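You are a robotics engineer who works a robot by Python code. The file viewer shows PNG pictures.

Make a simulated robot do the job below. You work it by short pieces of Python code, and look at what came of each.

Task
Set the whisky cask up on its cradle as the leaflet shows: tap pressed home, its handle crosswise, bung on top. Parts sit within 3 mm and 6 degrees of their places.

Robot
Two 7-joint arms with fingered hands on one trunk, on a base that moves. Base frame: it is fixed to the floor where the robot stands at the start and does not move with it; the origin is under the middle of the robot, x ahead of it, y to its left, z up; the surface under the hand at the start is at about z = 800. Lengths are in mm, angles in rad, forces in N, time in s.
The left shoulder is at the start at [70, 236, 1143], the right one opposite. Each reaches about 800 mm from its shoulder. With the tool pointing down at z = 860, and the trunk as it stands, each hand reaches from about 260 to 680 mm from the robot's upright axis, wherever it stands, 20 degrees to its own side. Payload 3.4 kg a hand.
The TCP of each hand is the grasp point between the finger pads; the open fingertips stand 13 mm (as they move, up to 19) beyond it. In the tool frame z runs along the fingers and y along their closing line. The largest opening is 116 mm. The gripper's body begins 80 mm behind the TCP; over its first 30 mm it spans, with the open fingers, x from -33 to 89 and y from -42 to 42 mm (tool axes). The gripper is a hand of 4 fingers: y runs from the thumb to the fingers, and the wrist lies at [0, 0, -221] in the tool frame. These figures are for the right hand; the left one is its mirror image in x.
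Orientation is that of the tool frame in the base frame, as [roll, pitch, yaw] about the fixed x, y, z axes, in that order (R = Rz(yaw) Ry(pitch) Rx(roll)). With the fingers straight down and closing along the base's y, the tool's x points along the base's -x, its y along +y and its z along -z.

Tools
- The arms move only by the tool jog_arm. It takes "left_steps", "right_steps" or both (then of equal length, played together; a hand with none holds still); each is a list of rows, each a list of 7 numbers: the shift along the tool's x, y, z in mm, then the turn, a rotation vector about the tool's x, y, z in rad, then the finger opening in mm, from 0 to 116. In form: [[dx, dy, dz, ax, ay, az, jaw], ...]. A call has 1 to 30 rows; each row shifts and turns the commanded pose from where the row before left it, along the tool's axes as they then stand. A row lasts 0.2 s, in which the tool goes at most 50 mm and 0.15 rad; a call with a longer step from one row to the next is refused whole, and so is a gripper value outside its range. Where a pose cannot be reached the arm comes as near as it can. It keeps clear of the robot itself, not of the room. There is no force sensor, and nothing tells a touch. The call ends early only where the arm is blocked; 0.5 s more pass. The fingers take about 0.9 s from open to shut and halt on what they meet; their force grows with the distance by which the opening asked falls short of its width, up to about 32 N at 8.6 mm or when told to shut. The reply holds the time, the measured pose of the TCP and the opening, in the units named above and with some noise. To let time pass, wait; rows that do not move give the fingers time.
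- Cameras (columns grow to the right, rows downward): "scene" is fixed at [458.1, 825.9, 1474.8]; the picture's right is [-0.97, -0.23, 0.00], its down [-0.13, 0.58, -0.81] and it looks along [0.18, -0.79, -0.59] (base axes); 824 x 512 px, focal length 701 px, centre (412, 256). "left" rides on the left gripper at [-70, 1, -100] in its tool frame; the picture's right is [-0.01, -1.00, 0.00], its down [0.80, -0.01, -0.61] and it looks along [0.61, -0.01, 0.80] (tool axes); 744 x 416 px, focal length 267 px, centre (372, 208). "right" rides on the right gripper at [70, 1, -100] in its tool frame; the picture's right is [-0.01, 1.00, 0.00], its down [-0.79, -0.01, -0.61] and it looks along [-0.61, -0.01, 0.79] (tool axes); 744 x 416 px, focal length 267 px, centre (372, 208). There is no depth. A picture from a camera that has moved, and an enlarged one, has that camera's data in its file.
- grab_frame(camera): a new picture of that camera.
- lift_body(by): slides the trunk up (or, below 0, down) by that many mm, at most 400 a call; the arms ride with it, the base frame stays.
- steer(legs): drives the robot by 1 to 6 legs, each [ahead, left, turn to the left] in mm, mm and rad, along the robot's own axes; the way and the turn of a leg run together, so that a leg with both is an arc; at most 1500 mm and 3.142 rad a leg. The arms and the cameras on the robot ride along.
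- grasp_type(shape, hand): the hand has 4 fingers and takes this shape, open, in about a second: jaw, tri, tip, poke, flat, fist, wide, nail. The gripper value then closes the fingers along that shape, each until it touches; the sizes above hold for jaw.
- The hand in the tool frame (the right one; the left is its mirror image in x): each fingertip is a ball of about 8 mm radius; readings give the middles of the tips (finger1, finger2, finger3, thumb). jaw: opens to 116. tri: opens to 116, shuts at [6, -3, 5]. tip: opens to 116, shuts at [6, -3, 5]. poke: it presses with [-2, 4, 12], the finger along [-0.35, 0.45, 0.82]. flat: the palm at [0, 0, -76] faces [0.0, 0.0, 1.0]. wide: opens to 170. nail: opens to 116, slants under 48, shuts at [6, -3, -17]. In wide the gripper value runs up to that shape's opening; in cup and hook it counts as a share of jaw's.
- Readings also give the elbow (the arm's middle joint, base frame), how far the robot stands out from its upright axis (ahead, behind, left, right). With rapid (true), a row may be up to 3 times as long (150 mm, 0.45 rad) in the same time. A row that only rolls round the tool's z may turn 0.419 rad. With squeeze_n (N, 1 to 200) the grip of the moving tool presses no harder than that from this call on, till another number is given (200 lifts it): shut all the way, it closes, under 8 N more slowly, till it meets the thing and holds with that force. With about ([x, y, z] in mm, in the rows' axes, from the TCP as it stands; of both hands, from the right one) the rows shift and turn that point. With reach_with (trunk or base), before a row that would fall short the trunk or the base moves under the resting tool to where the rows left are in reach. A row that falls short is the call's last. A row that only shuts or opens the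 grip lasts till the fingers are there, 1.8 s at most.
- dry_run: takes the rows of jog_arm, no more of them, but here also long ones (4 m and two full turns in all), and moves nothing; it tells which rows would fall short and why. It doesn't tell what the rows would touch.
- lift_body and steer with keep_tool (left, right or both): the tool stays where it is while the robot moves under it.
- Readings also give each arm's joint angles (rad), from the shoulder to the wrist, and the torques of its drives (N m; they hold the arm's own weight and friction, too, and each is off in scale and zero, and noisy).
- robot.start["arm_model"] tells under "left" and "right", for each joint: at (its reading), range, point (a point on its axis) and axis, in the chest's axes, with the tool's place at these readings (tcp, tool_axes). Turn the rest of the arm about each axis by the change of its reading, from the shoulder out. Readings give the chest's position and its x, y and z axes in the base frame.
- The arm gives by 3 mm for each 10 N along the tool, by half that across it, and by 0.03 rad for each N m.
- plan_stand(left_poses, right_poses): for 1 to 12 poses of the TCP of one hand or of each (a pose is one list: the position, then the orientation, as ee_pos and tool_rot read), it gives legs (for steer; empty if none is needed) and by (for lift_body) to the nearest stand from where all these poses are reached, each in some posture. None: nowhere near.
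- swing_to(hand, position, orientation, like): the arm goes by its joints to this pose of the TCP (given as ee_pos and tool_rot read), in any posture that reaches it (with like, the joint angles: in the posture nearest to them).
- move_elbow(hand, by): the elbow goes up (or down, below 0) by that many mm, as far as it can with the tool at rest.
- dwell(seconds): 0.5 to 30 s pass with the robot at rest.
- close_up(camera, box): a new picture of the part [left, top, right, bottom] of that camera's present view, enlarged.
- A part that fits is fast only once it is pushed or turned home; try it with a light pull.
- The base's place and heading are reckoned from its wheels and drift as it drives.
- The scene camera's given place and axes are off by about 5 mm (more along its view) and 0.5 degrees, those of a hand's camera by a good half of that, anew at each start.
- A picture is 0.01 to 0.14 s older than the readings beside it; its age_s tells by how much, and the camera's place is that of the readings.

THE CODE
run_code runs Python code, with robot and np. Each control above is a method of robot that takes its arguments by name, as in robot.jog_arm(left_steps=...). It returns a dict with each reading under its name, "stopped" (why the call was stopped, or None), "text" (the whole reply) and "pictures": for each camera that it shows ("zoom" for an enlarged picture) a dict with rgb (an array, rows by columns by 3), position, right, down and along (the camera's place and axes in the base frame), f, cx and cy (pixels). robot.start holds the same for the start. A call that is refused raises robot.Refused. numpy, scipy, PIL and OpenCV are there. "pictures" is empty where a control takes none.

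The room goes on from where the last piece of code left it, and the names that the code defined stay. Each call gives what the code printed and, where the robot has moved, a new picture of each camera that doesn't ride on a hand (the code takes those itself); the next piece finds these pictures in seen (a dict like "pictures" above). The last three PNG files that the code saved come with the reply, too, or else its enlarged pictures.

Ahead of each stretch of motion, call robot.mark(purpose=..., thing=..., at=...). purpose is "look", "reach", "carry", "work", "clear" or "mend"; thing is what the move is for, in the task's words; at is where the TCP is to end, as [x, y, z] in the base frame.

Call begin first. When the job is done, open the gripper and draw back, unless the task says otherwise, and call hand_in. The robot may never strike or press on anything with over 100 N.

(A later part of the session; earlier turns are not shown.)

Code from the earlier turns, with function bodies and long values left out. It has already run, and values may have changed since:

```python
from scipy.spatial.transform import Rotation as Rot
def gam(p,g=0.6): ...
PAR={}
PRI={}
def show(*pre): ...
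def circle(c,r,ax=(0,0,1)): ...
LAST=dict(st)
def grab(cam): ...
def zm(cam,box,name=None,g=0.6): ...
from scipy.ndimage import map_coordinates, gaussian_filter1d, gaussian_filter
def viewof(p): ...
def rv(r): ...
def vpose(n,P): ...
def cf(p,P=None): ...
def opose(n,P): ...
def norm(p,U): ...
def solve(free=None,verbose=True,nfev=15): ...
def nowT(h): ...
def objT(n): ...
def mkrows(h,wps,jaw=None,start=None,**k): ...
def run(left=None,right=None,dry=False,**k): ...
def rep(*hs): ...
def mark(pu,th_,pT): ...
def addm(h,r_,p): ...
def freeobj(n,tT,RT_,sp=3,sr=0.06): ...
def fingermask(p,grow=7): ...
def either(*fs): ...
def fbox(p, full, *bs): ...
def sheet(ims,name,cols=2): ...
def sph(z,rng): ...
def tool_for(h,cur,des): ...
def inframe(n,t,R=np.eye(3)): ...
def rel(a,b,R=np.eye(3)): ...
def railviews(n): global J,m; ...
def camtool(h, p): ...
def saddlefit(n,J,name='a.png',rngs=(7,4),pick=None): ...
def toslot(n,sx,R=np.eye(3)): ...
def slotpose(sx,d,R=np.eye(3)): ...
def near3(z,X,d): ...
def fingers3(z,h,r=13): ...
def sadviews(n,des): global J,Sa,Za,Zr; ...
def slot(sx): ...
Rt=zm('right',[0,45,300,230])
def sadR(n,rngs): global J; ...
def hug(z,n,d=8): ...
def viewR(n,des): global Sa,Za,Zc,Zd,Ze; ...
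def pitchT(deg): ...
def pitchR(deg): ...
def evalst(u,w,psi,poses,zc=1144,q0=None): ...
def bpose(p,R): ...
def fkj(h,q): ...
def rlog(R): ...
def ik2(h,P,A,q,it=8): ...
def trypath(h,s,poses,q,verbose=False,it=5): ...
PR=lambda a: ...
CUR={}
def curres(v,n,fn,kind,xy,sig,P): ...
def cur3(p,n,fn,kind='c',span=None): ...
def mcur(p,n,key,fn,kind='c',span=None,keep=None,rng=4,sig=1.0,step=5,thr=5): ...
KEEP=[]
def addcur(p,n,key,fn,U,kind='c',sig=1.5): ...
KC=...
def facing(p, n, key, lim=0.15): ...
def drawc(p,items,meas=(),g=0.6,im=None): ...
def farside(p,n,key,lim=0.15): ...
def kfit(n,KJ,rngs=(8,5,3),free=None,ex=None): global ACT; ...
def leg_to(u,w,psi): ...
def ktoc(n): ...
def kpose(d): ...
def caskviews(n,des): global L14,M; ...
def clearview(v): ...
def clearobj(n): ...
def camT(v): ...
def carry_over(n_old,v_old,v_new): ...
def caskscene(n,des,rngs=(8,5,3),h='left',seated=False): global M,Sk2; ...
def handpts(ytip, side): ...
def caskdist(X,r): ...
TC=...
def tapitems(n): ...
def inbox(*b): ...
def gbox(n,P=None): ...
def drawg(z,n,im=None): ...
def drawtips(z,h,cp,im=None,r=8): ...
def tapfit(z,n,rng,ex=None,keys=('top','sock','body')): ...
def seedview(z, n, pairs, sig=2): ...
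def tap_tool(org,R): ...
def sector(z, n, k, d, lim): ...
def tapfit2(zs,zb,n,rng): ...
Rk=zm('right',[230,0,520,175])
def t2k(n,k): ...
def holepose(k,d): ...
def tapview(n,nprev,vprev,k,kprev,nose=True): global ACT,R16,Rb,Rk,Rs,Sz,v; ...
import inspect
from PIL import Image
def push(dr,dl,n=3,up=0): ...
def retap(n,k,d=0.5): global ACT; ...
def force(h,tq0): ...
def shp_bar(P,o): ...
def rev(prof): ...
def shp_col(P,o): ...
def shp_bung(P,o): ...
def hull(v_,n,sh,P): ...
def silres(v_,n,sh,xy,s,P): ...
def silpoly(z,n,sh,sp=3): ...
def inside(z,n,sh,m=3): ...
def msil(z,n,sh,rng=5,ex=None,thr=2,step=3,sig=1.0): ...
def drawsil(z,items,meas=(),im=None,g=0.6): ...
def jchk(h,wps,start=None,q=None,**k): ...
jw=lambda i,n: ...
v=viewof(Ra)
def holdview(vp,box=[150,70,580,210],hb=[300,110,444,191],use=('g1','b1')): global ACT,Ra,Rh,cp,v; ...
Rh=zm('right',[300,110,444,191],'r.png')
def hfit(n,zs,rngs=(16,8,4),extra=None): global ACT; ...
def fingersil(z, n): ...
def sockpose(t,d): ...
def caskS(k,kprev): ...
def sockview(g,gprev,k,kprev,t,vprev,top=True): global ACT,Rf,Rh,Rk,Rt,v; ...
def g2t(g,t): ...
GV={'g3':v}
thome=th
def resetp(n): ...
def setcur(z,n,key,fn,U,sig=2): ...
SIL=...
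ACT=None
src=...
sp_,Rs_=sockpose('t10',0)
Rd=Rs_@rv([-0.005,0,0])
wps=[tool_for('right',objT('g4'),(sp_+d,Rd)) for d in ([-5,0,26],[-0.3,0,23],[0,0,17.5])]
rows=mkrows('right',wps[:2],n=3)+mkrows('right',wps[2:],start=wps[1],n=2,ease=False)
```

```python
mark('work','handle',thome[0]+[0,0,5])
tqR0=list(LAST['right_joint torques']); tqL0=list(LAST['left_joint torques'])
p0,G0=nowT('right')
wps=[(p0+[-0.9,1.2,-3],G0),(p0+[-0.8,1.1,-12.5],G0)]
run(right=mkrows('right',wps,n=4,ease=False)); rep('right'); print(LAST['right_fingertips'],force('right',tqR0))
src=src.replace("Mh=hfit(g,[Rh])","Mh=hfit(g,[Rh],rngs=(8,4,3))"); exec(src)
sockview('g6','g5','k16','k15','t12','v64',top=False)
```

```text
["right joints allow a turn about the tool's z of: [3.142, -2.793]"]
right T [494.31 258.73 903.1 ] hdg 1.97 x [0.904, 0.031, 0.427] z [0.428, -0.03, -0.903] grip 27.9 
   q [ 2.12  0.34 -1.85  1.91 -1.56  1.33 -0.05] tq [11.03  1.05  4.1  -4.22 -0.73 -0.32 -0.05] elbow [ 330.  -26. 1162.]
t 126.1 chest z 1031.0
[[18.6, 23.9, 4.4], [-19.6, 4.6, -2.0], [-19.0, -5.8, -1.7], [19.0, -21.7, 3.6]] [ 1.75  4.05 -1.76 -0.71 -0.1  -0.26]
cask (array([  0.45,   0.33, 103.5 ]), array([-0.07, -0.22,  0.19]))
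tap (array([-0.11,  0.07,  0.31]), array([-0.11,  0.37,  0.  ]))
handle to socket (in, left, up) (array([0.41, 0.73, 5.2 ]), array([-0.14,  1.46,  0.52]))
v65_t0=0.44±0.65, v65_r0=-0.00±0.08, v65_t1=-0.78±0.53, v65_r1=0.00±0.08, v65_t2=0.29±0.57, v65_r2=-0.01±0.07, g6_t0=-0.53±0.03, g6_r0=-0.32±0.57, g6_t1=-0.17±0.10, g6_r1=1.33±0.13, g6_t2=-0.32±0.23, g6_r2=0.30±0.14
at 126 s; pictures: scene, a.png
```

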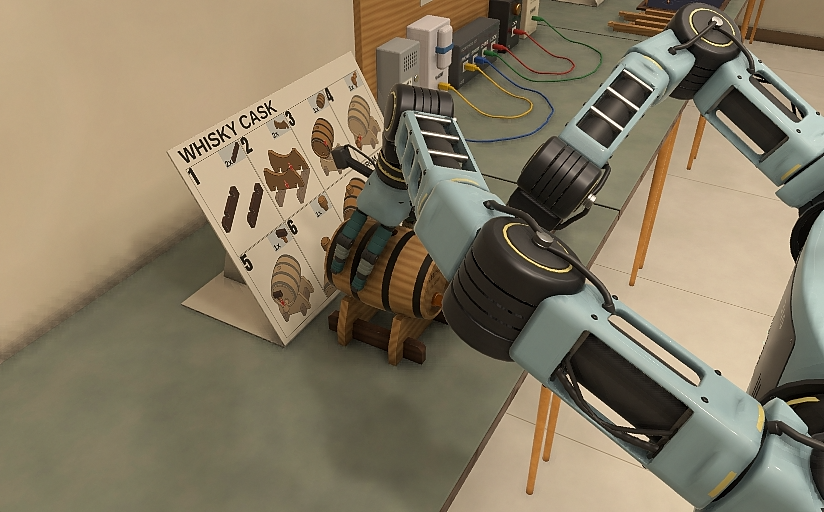

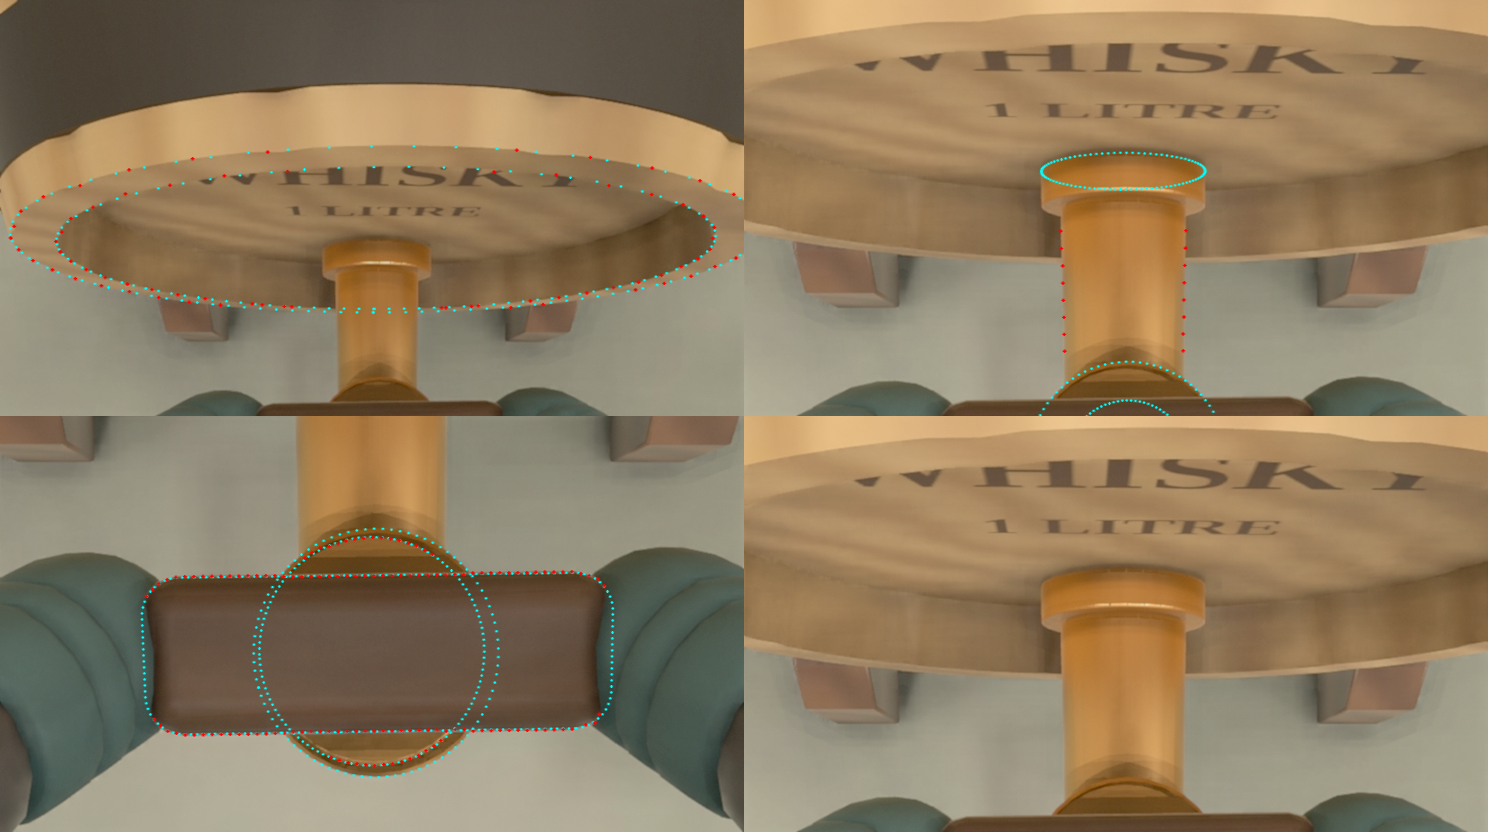

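```python
def push2(dr,dl,n=3):
    pr,Gr=nowT('right'); pl,Gl=nowT('left')
    rr=mkrows('right',[(pr+dr,Gr)],n=n,ease=False); ll=mkrows('left',[(pl+dl,Gl)],n=n,ease=False)
    run(left=ll,right=rr); rep(); print(LAST['right_fingertips']); print('F',force('right',tqR0),force('left',tqL0))
push2(np.array([-0.2,-0.6,-9.5]),np.array([0.3,0,-3]),n=4)
sockview('g7','g6','k17','k16','t13','v65',top=False)
```

```text
["left joints allow a turn about the tool's z of: [2.269, -3.665]", "right joints allow a turn about the tool's z of: [2.967, -2.967]"]
left T [640.15 260.86 921.6 ] hdg -179.27 x [-0.95, -0.012, -0.311] z [0.311, 0.006, -0.95] grip 100.5 
   q [ 1.91 -0.01 -1.81  0.92 -1.41  1.4  -0.64] tq [7.18 0.38 2.98 0.23 0.88 0.89 0.01] elbow [ 362.  481. 1115.]
right T [492.12 259.89 897.3 ] hdg 1.97 x [0.901, 0.031, 0.433] z [0.434, -0.024, -0.901] grip 28.1 
   q [ 2.11  0.35 -1.87  1.93 -1.59  1.31 -0.03] tq [ 7.39  0.04  2.25 -2.14  0.8  -0.02 -0.1 ] elbow [ 331.  -27. 1160.]
t 127.5 chest z 1031.3
[[18.4, 22.6, 2.8], [-19.6, 4.6, -2.0], [-19.0, -5.8, -1.7], [19.0, -21.7, 3.6]]
F [-1.35  3.31 -8.14 -0.65  0.39 -0.24] [-3.72  1.42 -6.2  -0.3  -0.26 -0.13]
cask (array([  0.19,   0.34, 103.35]), array([-0.07, -0.38,  0.38]))
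tap (array([-0.12,  0.04,  0.32]), array([-0.11,  0.36,  0.  ]))
handle to socket (in, left, up) (array([ 0.4 ,  0.05, -0.03]), array([-0.69, -0.7 , -0.17]))
v66_t0=0.80±0.65, v66_r0=0.01±0.08, v66_t1=-0.95±0.52, v66_r1=-0.00±0.08, v66_t2=-0.50±0.57, v66_r2=0.02±0.07, g7_t0=0.65±0.04, g7_r0=-0.83±0.52, g7_t1=0.20±0.08, g7_r1=-2.01±0.14, g7_t2=0.41±0.23, g7_r2=-0.64±0.14
at 128 s; pictures: scene, a.png
```

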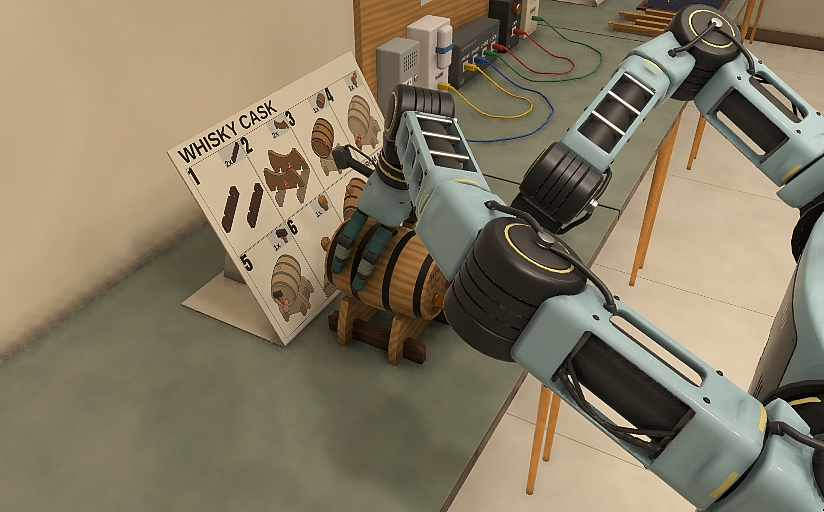

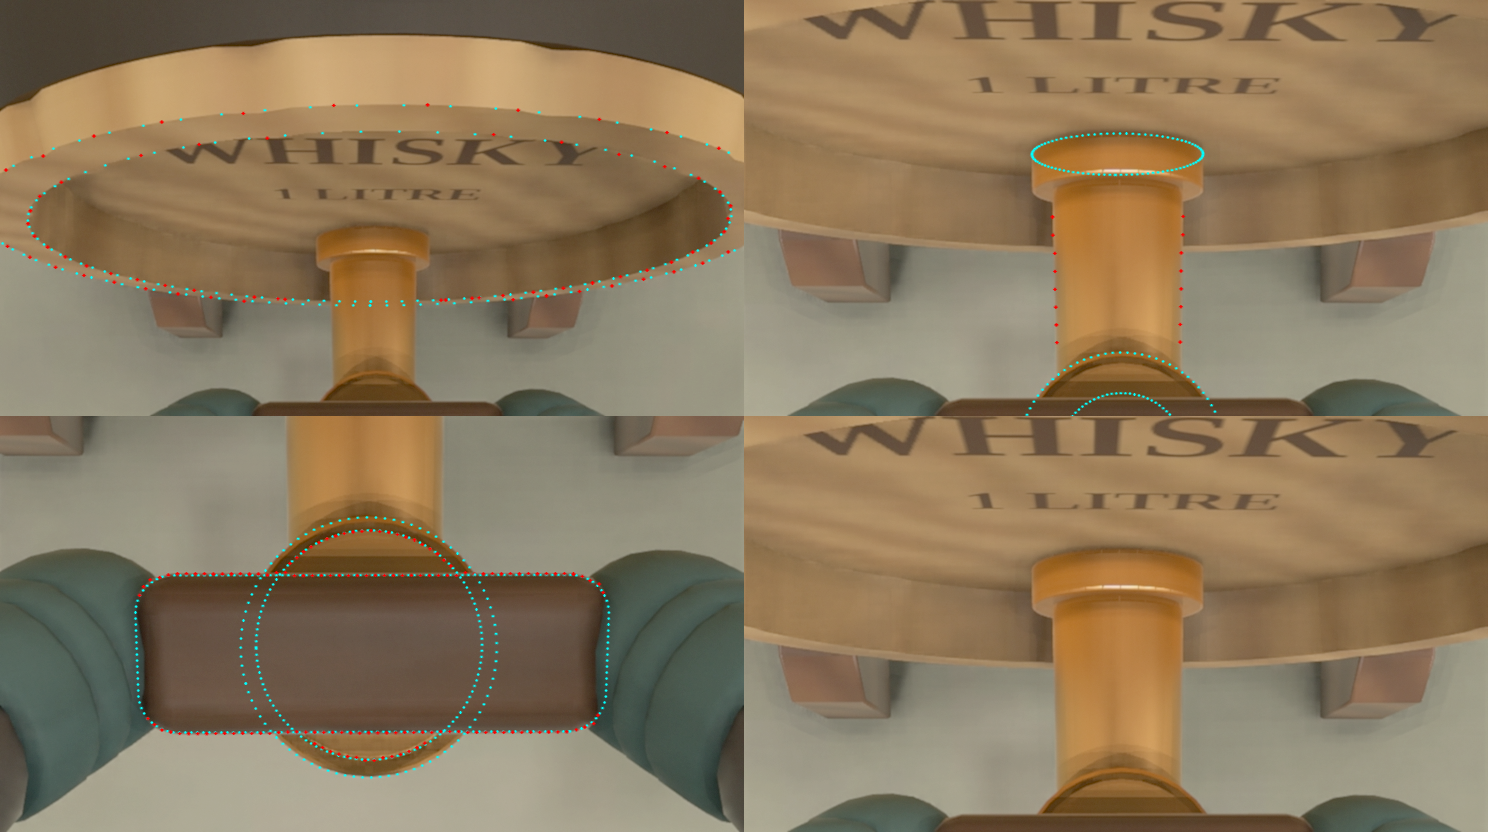

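```python
push2(np.array([1.0,-0.2,-4.2]),np.array([0.8,0,-3.5]),n=3)
sockview('g8','g7','k18','k17','t14','v66',top=False)
```

```text
["left joints allow a turn about the tool's z of: [2.269, -3.665]", "right joints allow a turn about the tool's z of: [2.967, -2.967]"]
left T [640.4  260.72 921.4 ] hdg -179.38 x [-0.949, -0.01, -0.315] z [0.315, 0.004, -0.949] grip 100.4 
   q [ 1.9  -0.02 -1.81  0.9  -1.41  1.4  -0.65] tq [ 3.28 -0.75  1.58  0.88  1.23  1.05  0.04] elbow [ 363.  480. 1109.]
right T [493.08 259.43 897.3 ] hdg 1.74 x [0.898, 0.027, 0.439] z [0.44, -0.024, -0.898] grip 28.6 
   q [ 2.1   0.34 -1.87  1.93 -1.6   1.31 -0.03] tq [ 4.41 -1.82  0.61 -0.42  1.58 -0.36 -0.11] elbow [ 332.  -26. 1164.]
t 128.8 chest z 1032.2
[[18.4, 22.6, 2.8], [-19.6, 4.6, -2.0], [-19.0, -5.8, -1.7], [18.9, -22.1, 3.7]]
F [ -2.76   5.85 -15.62  -0.87   0.21  -0.31] [ -0.76  -1.28 -12.99   0.09   0.22   0.08]
cask (array([  0.46,   0.11, 103.66]), array([-0.07, -0.7 ,  0.19]))
tap (array([0.01, 0.47, 0.19]), array([-1.16,  0.46,  0.  ]))
handle to socket (in, left, up) (array([ 0.9 , -0.02,  3.73]), array([-0.13, -0.56,  1.36]))
v67_t0=1.22±0.67, v67_r0=-0.03±0.08, v67_t1=0.38±0.53, v67_r1=0.01±0.08, v67_t2=-3.24±0.60, v67_r2=-0.03±0.07, g8_t0=-0.56±0.04, g8_r0=0.46±0.54, g8_t1=-0.16±0.08, g8_r1=0.45±0.14, g8_t2=0.86±0.23, g8_r2=0.52±0.14
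at 129 s; pictures: scene, a.png
```

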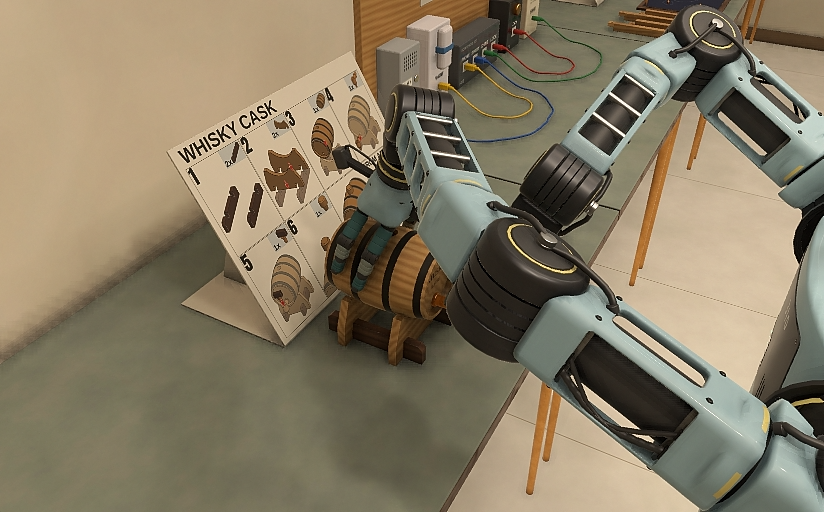

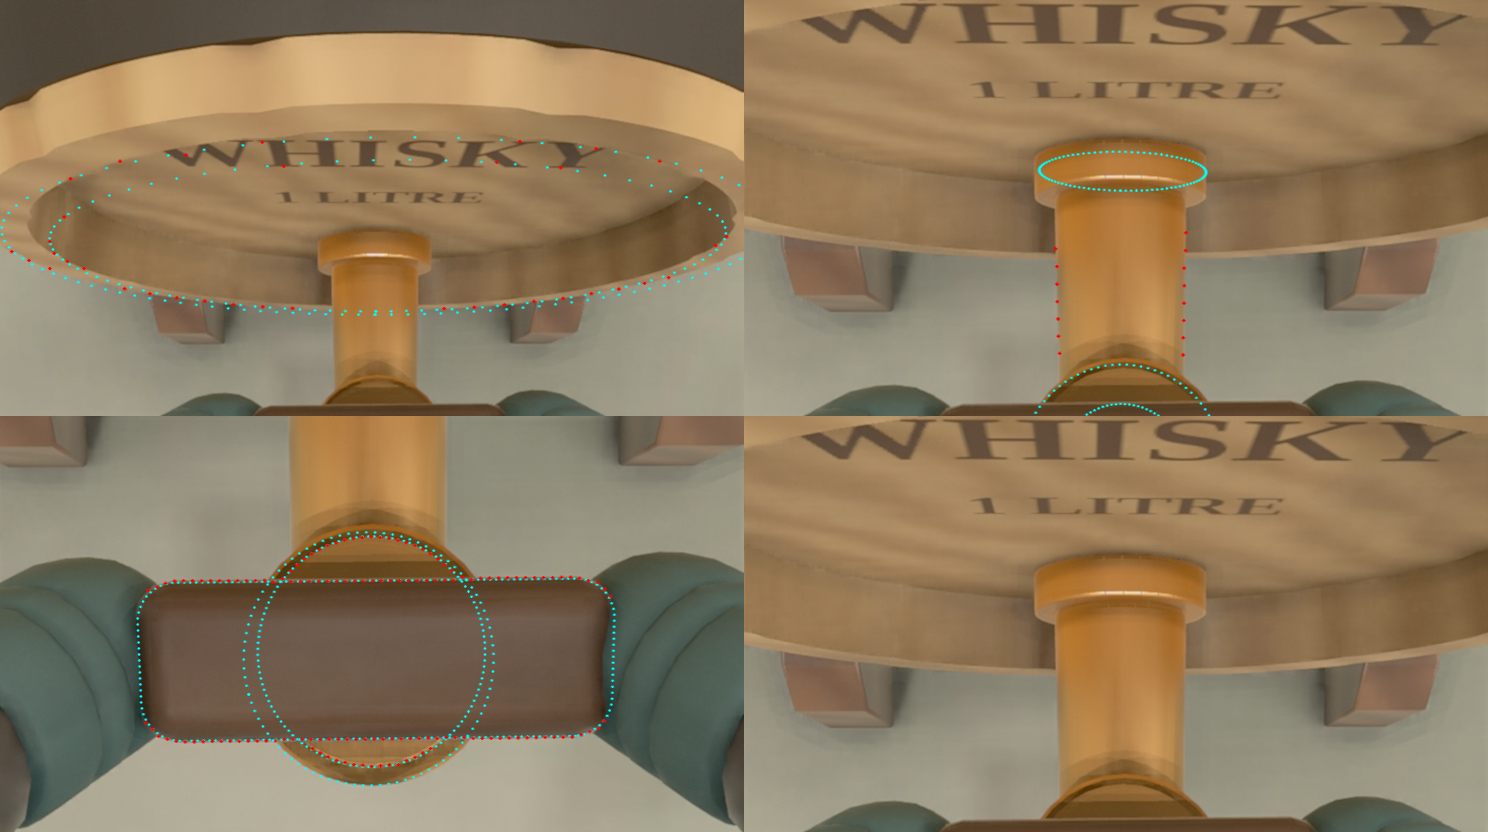

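```python
def seedlike(vnew,vold,d=(0,0,0)):
    o,C=camT(vold); 
    for i in range(3): PAR[f'{vnew}_t{i}']=0; PAR[f'{vnew}_r{i}']=0
    o2,C2=camT(vnew); t=C2.T@(o+d-o2)
    for i in range(3): PAR[f'{vnew}_t{i}']=t[i]
    print('seed',t)
clearobj('k18'); clearobj('t14'); SIL={k:e for k,e in SIL.items() if e[1]!='g8'}
seedlike('v67','v66',np.array([1.0,0,-0.3]))
sockview('g8','g7','k19','k17','t14','v67',top=False)
```

```text
seed [ 2.15 -0.78 -0.2 ]
cask (array([  0.22,   0.33, 103.63]), array([-0.07, -0.53,  0.12]))
tap (array([-0.1 , -0.01,  0.31]), array([-0.04,  0.37,  0.  ]))
handle to socket (in, left, up) (array([0.54, 0.18, 0.52]), array([-0.42, -0.65,  0.29]))
v67_t0=1.72±0.65, v67_r0=-0.01±0.08, v67_t1=0.57±0.52, v67_r1=0.01±0.08, v67_t2=-0.02±0.58, v67_r2=-0.02±0.07, g8_t0=-0.56±0.04, g8_r0=0.18±0.51, g8_t1=-0.18±0.08, g8_r1=0.45±0.14, g8_t2=0.87±0.22, g8_r2=0.51±0.14
at 129 s; pictures: a.png
```

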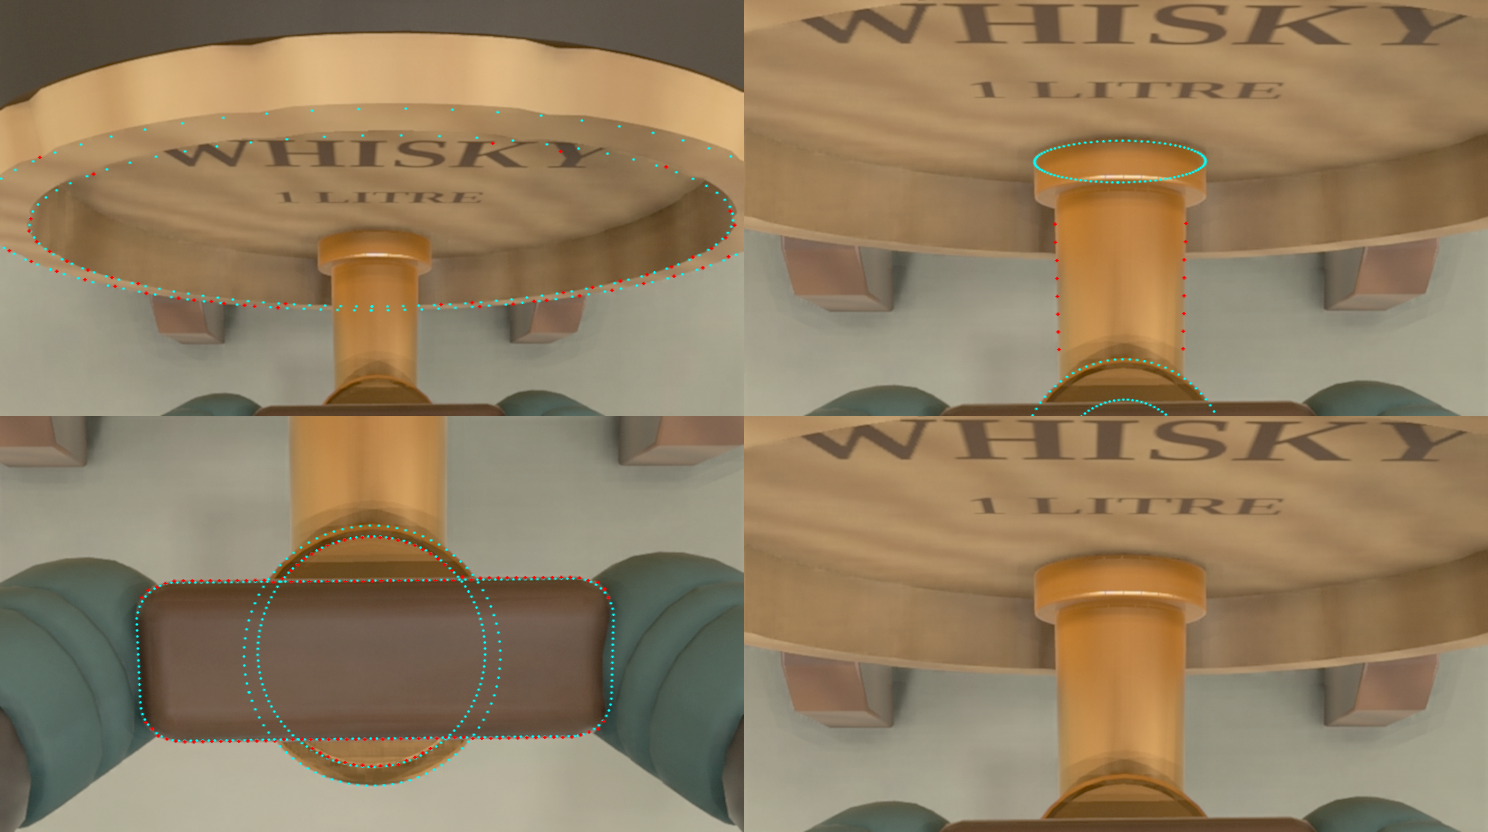

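```python
push2(np.array([-1.6,-0.2,9.8]),np.array([-0.9,0,6.0]),n=4)
Rf=grab('right'); vn=viewof(Rf); seedlike(vn,'v66',np.array([0,0,1.5]))
sockview('g9','g7','k20','k17','t15',vn,top=False)
```

```text
["left joints allow a turn about the tool's z of: [2.269, -3.665]", "right joints allow a turn about the tool's z of: [2.967, -2.967]"]
left T [640.58 262.32 921.5 ] hdg -179.15 x [-0.952, -0.014, -0.307] z [0.307, 0.006, -0.952] grip 100.4 
   q [ 1.91 -0.02 -1.81  0.91 -1.41  1.41 -0.64] tq [11.57  2.42  4.05 -1.7  -0.36  0.1   0.01] elbow [ 359.  477. 1116.]
right T [491.59 258.82 899.6 ] hdg 2.03 x [0.905, 0.032, 0.424] z [0.425, -0.029, -0.905] grip 28.5 
   q [ 2.13  0.34 -1.87  1.92 -1.56  1.31 -0.05] tq [11.96  1.58  4.17 -3.96 -0.59  0.23 -0.01] elbow [ 331.  -28. 1165.]
t 130.2 chest z 1029.2
[[18.4, 22.6, 2.8], [-19.6, 4.6, -2.0], [-19.0, -5.8, -1.7], [18.9, -22.1, 3.7]]
F [-0.77  1.29  0.68 -0.72 -0.28 -0.28] [-0.93  3.11  0.68 -0.49 -0.63 -0.23]
seed [3.12 1.07 1.75]
cask (array([  0.07,   0.62, 103.12]), array([-0.07,  0.26,  0.21]))
tap (array([-0.1 , -0.12,  0.29]), array([ 1.04,  0.39, -0.01]))
handle to socket (in, left, up) (array([-0.58,  0.55,  0.15]), array([-1.37, -1.06, -0.37]))
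v68_t0=2.42±0.66, v68_r0=0.04±0.08, v68_t1=0.89±0.54, v68_r1=-0.00±0.08, v68_t2=2.42±0.59, v68_r2=0.03±0.07, g9_t0=-0.51±0.06, g9_r0=-0.40±0.66, g9_t1=0.10±0.11, g9_r1=-0.07±0.18, g9_t2=0.33±0.29, g9_r2=0.88±0.14
at 130 s; pictures: scene, a.png
```

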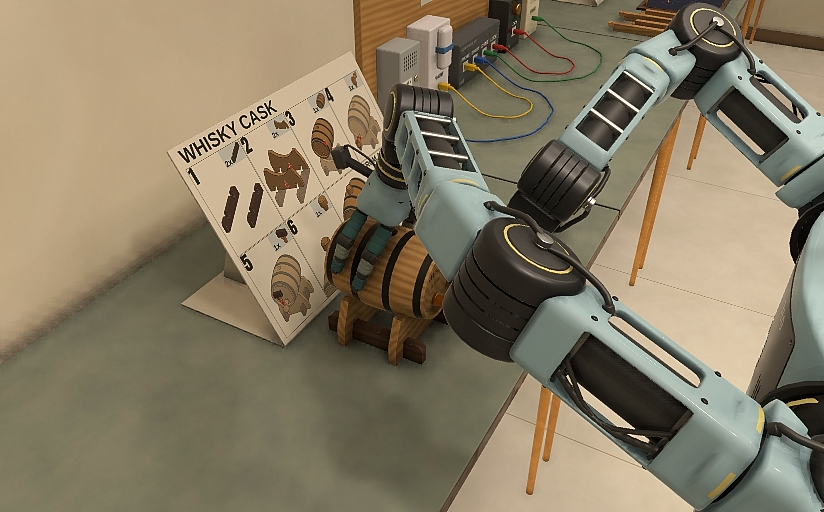

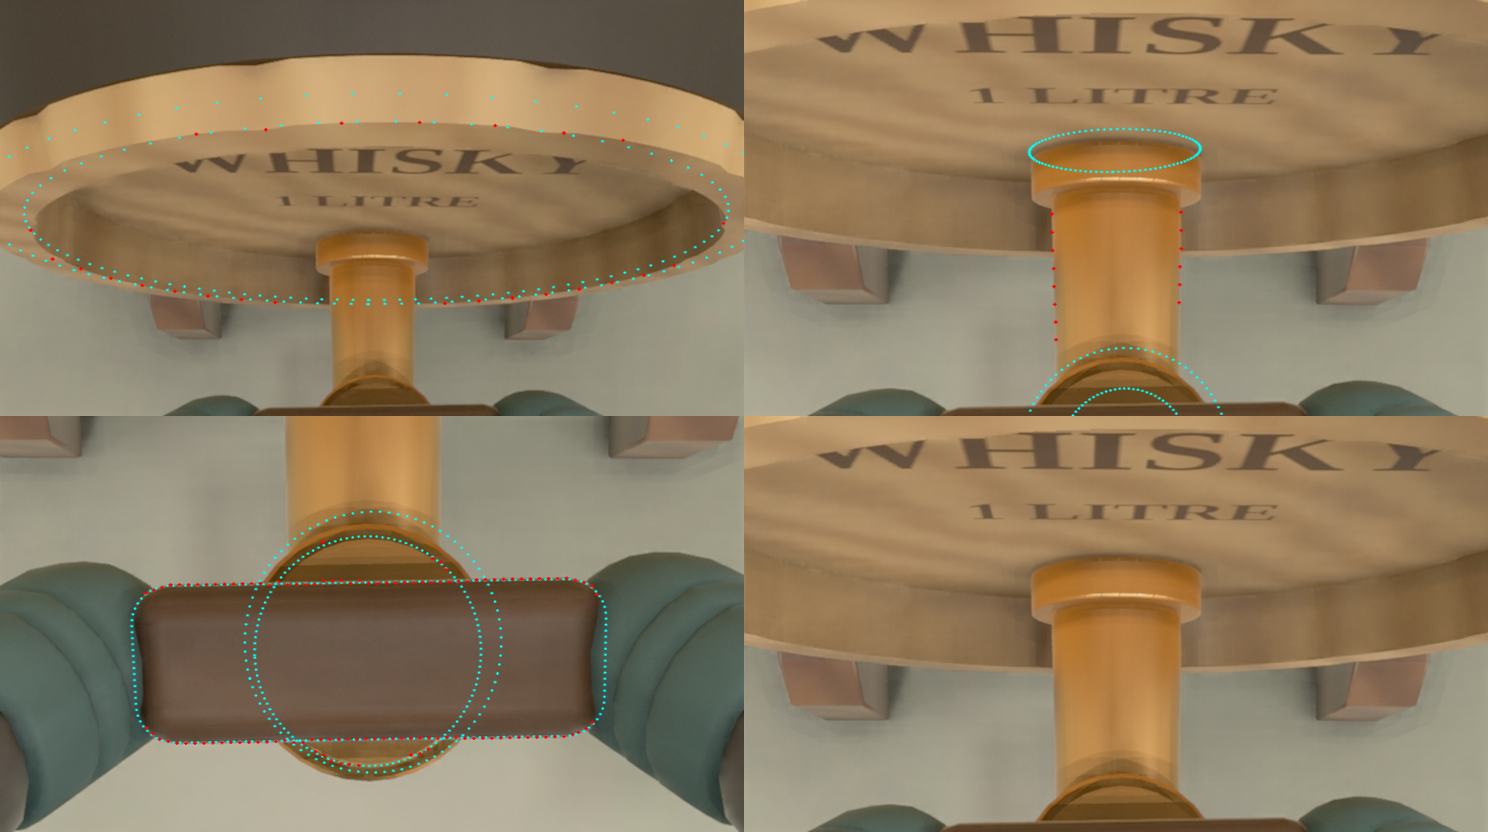

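```python
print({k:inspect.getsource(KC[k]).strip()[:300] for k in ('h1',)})
def gridreg(z,n,keys,span=3.0,step=0.5):
    vv=viewof(z); im=np.asarray(z['rgb']).astype(float); G=np.sqrt(sum(gaussian_filter(im[...,c],1.5,order=o)**2 for c in range(3) for o in ((0,1),(1,0)))); G=np.minimum(G,2.5)
    X=[]
    for k,side in keys:
        t,R=opose(n,PAR); c,ax_,r=KC[k](PAR); c=t+R@np.array(c,float); Y=circle(c,r,R@np.array(ax_,float))
        if side=='near':
            vv_=cf(z)['position']-Y; nn=(Y-c)/r; Y=Y[(nn*vv_).sum(1)/np.linalg.norm(vv_,axis=1)>0.25]
        X.append(Y)
    X=np.concatenate(X); o,C=vpose(vv,PAR); Xc=(X-o)@C; best=(-1,None); g=np.arange(-span,span+.01,step); H,W=G.shape
    for a in g:
        for b in g:
            for c in g:
                Y=Xc-[a,b,c]; U=Y[:,:2]/Y[:,2:]*z['f']+[z['cx'],z['cy']]-.5
                s=map_coordinates(G,[U[:,1],U[:,0]],order=1,mode='constant',cval=0.5).sum()
                if s>best[0]: best=(s,(a,b,c))
    for i in range(3): PAR[f'{vv}_t{i}']+=best[1][i]
    print('grid',best)
def sock2(g,gprev,k,kprev,t):
    global Rk,Rt,Rh,v,ACT,Rf
    Rf=grab('right'); Rk=zm('right',[200,0,545,150]); Rt=zm('right',[290,50,450,150]); Rh=zm('right',[300,115,444,196]); v=viewof(Rk)
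    for key in [key for key,e in CUR.items() if e[0]==v]: CUR.pop(key)
    for key in [key for key,e in SIL.items() if e[0]==v]: SIL.pop(key)
    for i in range(3): PRI[f'{v}_t{i}']=(0,3); PAR[f'{v}_t{i}']=(1,0,0)[i]; PAR[f'{v}_r{i}']=0
    caskS(k,kprev); gridreg(Rk,k,[('ro',None),('ri',None),('h1','near')])
    ex=either(fbox(Rk,Rf,(345,60,400,416)),fingers3(Rk,'right',11))
    for rng in (5,4,3): M=kfit(k,[(Rk,'ri',None,ex),(Rk,'ro',None,ex),(Rk,'h1','near',ex)],rngs=(rng,),free=(v+'_',) if rng>4 else (k+'_',v+'_'))
    freeobj(g,*carry_over(gprev,GV[gprev],v),sp=2,sr=0.04); GV[g]=v; Mh=hfit(g,[Rh],rngs=(12,6,3))
    clearobj(t); freeobj(t,*holepose(k,[0,0,0.3]),sp=0.7,sr=0.015); PRI[t+'_t0']=(0,0.2); PRI[t+'_t1']=(0,0.2); PRI[t+'_r1']=(0.005,0.012)
    hid=either(inside(Rt,g,shp_bar,5),inside(Rt,g,shp_col,5)); hh=either(inside(Rh,g,shp_bar,5),inside(Rh,g,shp_col,4))
    for rng in (6,4,3):
        o=[mcur(Rt,t,'neck',TC['neck'],kind='y',span=(6,20),rng=rng,step=3,thr=2,keep=lambda U:~hid(U))]
        o2=[mcur(Rh,t,'top',TC['top'],rng=rng,step=2,keep=lambda U:~hh(U),thr=1.5)]
        ACT=[t]; solve(free=(t+'_',),verbose=False); ACT=None
    print('cask',ktoc(k)); print('tap',t2k(t,k)); print('handle to socket (in, left, up)',g2t(g,t),'socket',sockpose(t,0)[0],'handle',objT(g)[0]); show(v+'_',g+'_')
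    sheet([drawc(Rk,[(k,KC[q]) for q in ('ro','ri','h1')],M[id(Rk)]),drawc(Rt,[(t,TC[q]) for q in ('top','fl','fl0')],o),drawc(Rh,[(t,TC['top'])],o2,im=drawsil(Rh,[(g,shp_bar),(g,shp_col)],Mh[id(Rh)])),gam(Rh,.6)],'a.png')
sock2('g9','g8','k21','k17','t15')
```

```text
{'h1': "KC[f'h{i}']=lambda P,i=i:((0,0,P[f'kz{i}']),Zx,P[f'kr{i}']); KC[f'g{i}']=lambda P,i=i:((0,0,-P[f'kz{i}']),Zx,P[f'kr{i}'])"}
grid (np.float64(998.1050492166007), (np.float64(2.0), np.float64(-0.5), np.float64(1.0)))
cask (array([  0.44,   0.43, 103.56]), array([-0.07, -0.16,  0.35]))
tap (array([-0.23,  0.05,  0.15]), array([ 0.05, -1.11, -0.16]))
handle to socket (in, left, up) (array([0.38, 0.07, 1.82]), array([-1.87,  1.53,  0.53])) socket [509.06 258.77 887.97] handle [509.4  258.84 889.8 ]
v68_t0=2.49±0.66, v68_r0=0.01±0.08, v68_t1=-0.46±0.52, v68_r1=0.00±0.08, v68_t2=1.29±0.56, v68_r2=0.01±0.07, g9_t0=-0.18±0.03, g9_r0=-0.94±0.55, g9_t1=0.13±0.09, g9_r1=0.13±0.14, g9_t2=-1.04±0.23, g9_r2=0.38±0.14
at 130 s; pictures: a.png
```

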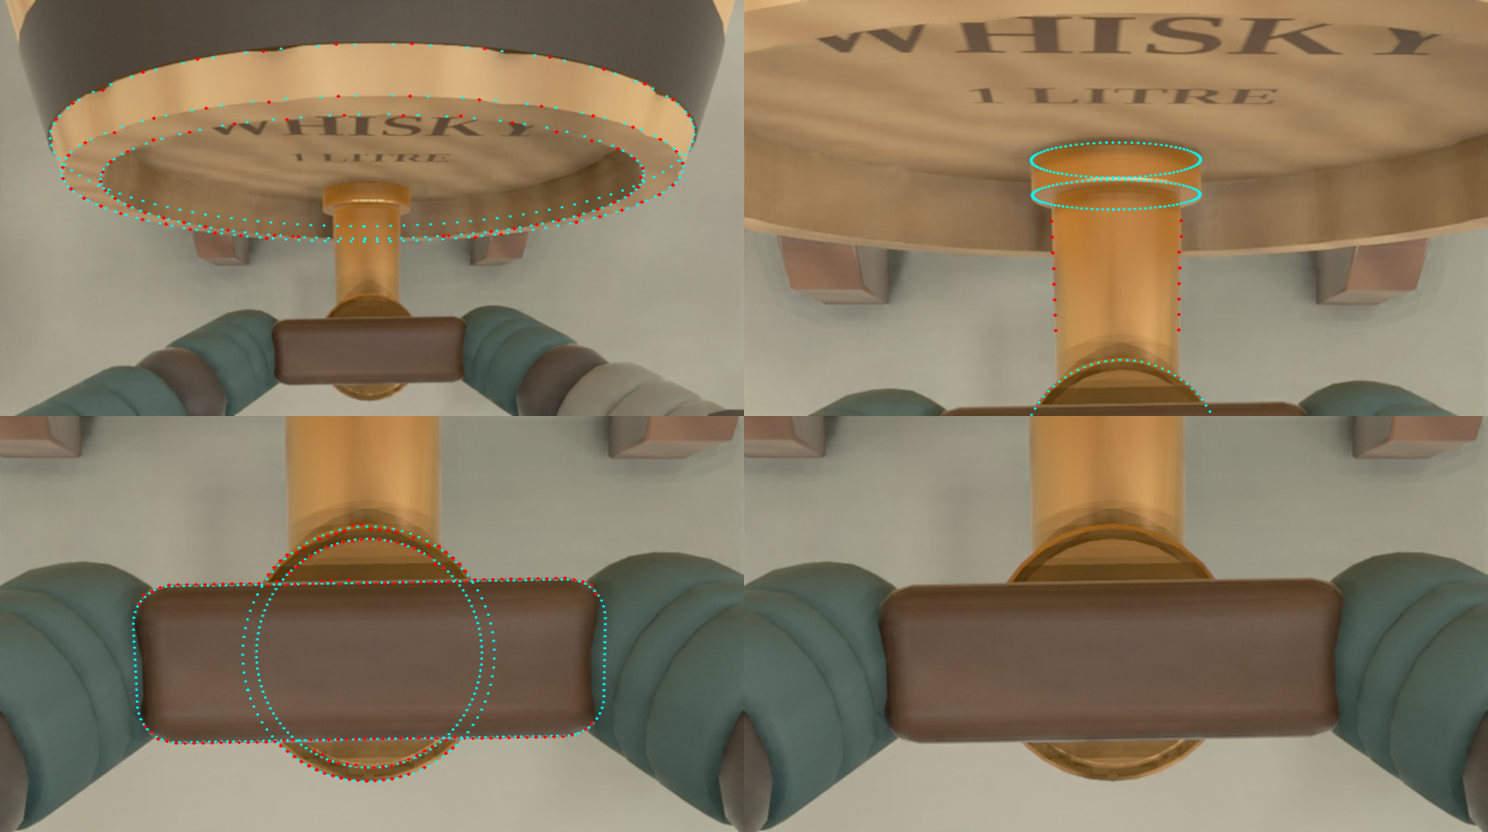

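```python
tq1=list(LAST['right_joint torques'])
p0,G0=nowT('right'); run(right=mkrows('right',[(p0+[-0.4,0,2.3],G0)],n=2,ease=False)); rep(); print(force('right',tq1),force('right',tqR0),force('left',tqL0))
sock2('g10','g9','k22','k21','t16')
```

```text
["right joints allow a turn about the tool's z of: [2.967, -2.967]"]
left T [640.58 262.32 921.5 ] hdg -179.15 x [-0.952, -0.014, -0.307] z [0.307, 0.006, -0.952] grip 100.4 
   q [ 1.91 -0.01 -1.81  0.91 -1.41  1.41 -0.64] tq [11.38  1.63  4.22 -1.95 -0.28  0.16 -0.02] elbow [ 363.  482. 1117.]
right T [492.08 258.54 901.7 ] hdg 1.91 x [0.904, 0.03, 0.427] z [0.428, -0.028, -0.904] grip 28.5 
   q [ 2.13  0.34 -1.87  1.92 -1.55  1.31 -0.05] tq [11.24  1.76  4.23 -3.98 -0.67  0.03  0.03] elbow [ 327.  -28. 1166.]
t 131.3 chest z 1029.4
[ 0.69 -0.08 -1.3   0.36  0.08  0.12] [-0.08  1.22 -0.62 -0.35 -0.2  -0.16] [ 2.15 -0.04  1.11  0.06  0.08  0.  ]
grid (np.float64(998.5618326048698), (np.float64(0.0), np.float64(0.5), np.float64(-1.0)))
cask (array([  0.42,   0.44, 103.34]), array([-0.07, -0.09,  0.28]))
tap (array([-0.18,  0.14,  0.4 ]), array([ 0.44, -0.56, -0.53]))
handle to socket (in, left, up) (array([0.02, 0.44, 6.04]), array([-0.37,  1.54, -1.01])) socket [508.88 258.7  888.26] handle [508.82 259.08 894.31]
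v69_t0=0.90±0.66, v69_r0=0.01±0.08, v69_t1=0.45±0.53, v69_r1=-0.00±0.08, v69_t2=-0.69±0.56, v69_r2=0.01±0.07, g10_t0=0.21±0.04, g10_r0=1.84±0.67, g10_t1=0.06±0.10, g10_r1=0.64±0.15, g10_t2=2.35±0.27, g10_r2=-1.18±0.14
at 131 s; pictures: scene, a.png
```

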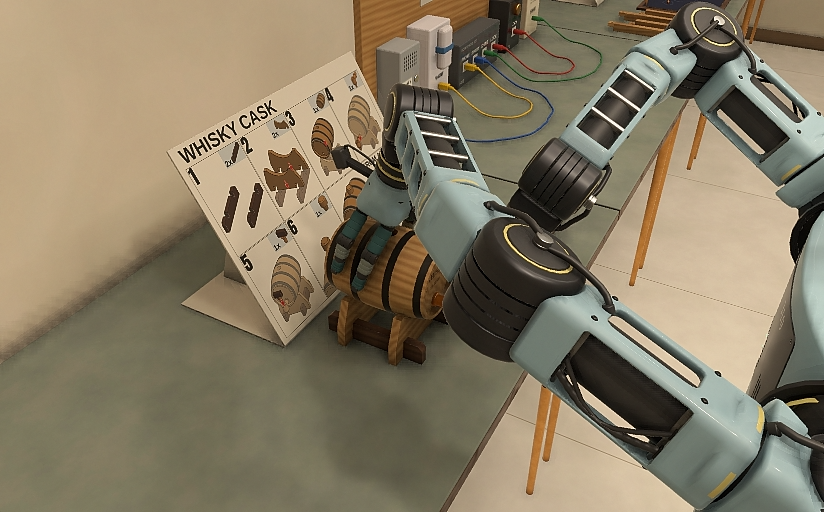

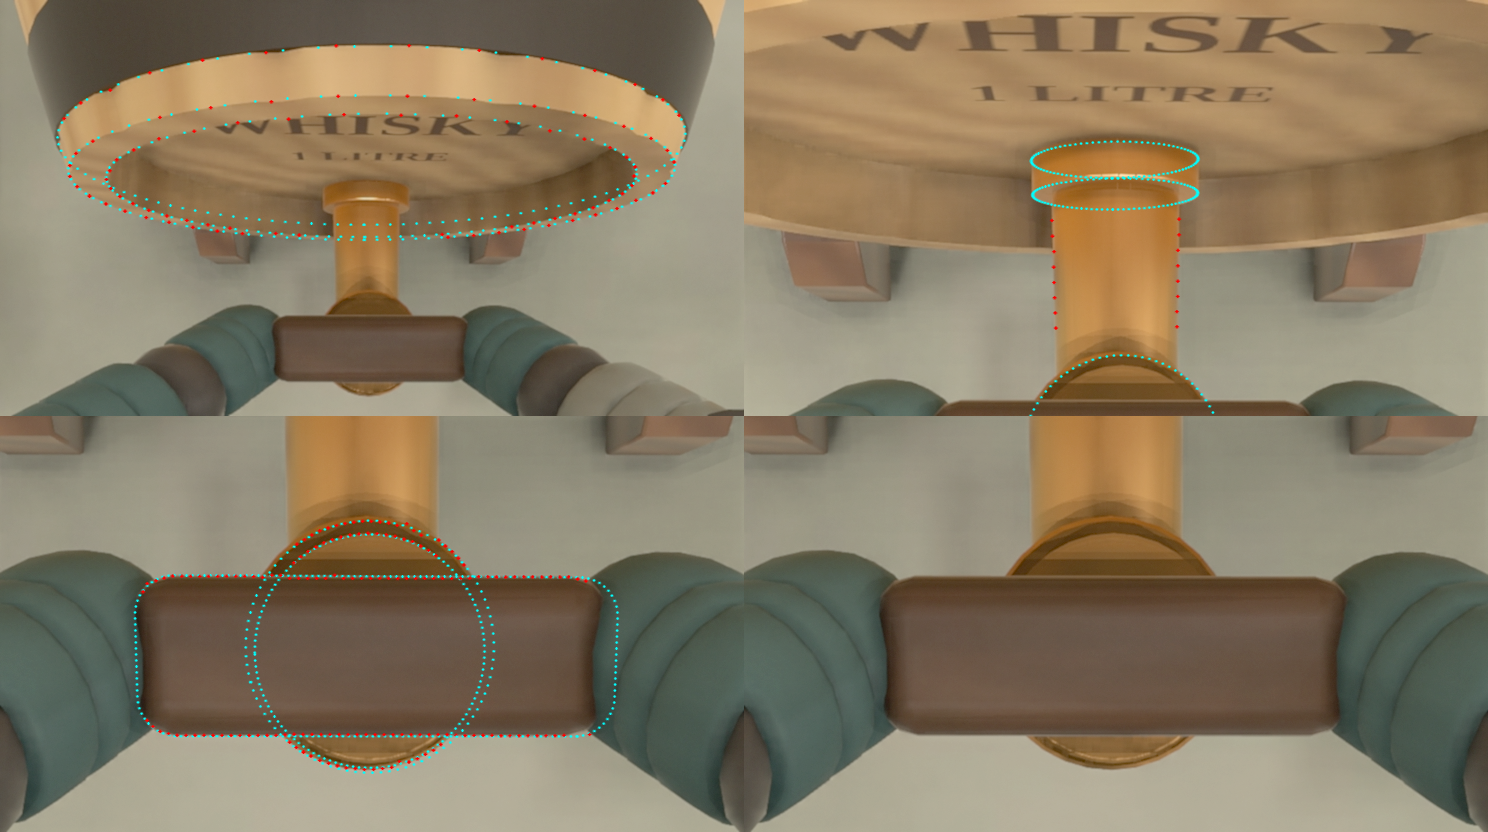

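```python
a=zm('scene',[235,222,345,330]); b=zm('scene',[300,65,395,175]); c=zm('scene',[258,275,306,315]); d_=zm('scene',[272,224,296,246])
sheet([gam(z,0.7) for z in (a,b,c,d_)],'a.png')
Lf=grab('left'); Image.fromarray(gam(Lf,0.7)).resize((1488,832)).save('b.png')
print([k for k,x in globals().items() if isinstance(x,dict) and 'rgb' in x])
```

```text
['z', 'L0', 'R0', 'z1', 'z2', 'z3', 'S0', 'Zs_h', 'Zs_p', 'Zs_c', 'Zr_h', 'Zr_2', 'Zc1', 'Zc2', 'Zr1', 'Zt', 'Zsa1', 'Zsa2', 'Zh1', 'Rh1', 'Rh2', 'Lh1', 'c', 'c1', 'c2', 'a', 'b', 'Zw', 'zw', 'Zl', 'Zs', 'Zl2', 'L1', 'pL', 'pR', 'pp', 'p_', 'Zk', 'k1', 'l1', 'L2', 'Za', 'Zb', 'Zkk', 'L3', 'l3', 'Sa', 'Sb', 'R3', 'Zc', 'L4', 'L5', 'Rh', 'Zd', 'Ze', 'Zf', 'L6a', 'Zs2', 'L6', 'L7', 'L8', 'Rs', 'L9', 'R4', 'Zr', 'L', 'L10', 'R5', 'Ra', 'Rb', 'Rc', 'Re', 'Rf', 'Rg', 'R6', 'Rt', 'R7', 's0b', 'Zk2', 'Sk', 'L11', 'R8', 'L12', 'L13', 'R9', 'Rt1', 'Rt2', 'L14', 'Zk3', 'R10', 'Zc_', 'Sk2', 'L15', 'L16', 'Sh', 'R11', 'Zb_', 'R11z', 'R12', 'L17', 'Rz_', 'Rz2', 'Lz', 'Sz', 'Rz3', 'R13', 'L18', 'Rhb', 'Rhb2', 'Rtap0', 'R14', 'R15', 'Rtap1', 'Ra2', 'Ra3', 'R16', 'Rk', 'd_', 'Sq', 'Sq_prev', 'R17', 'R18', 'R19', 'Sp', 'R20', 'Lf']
at 131 s; pictures: a.png, b.png
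```

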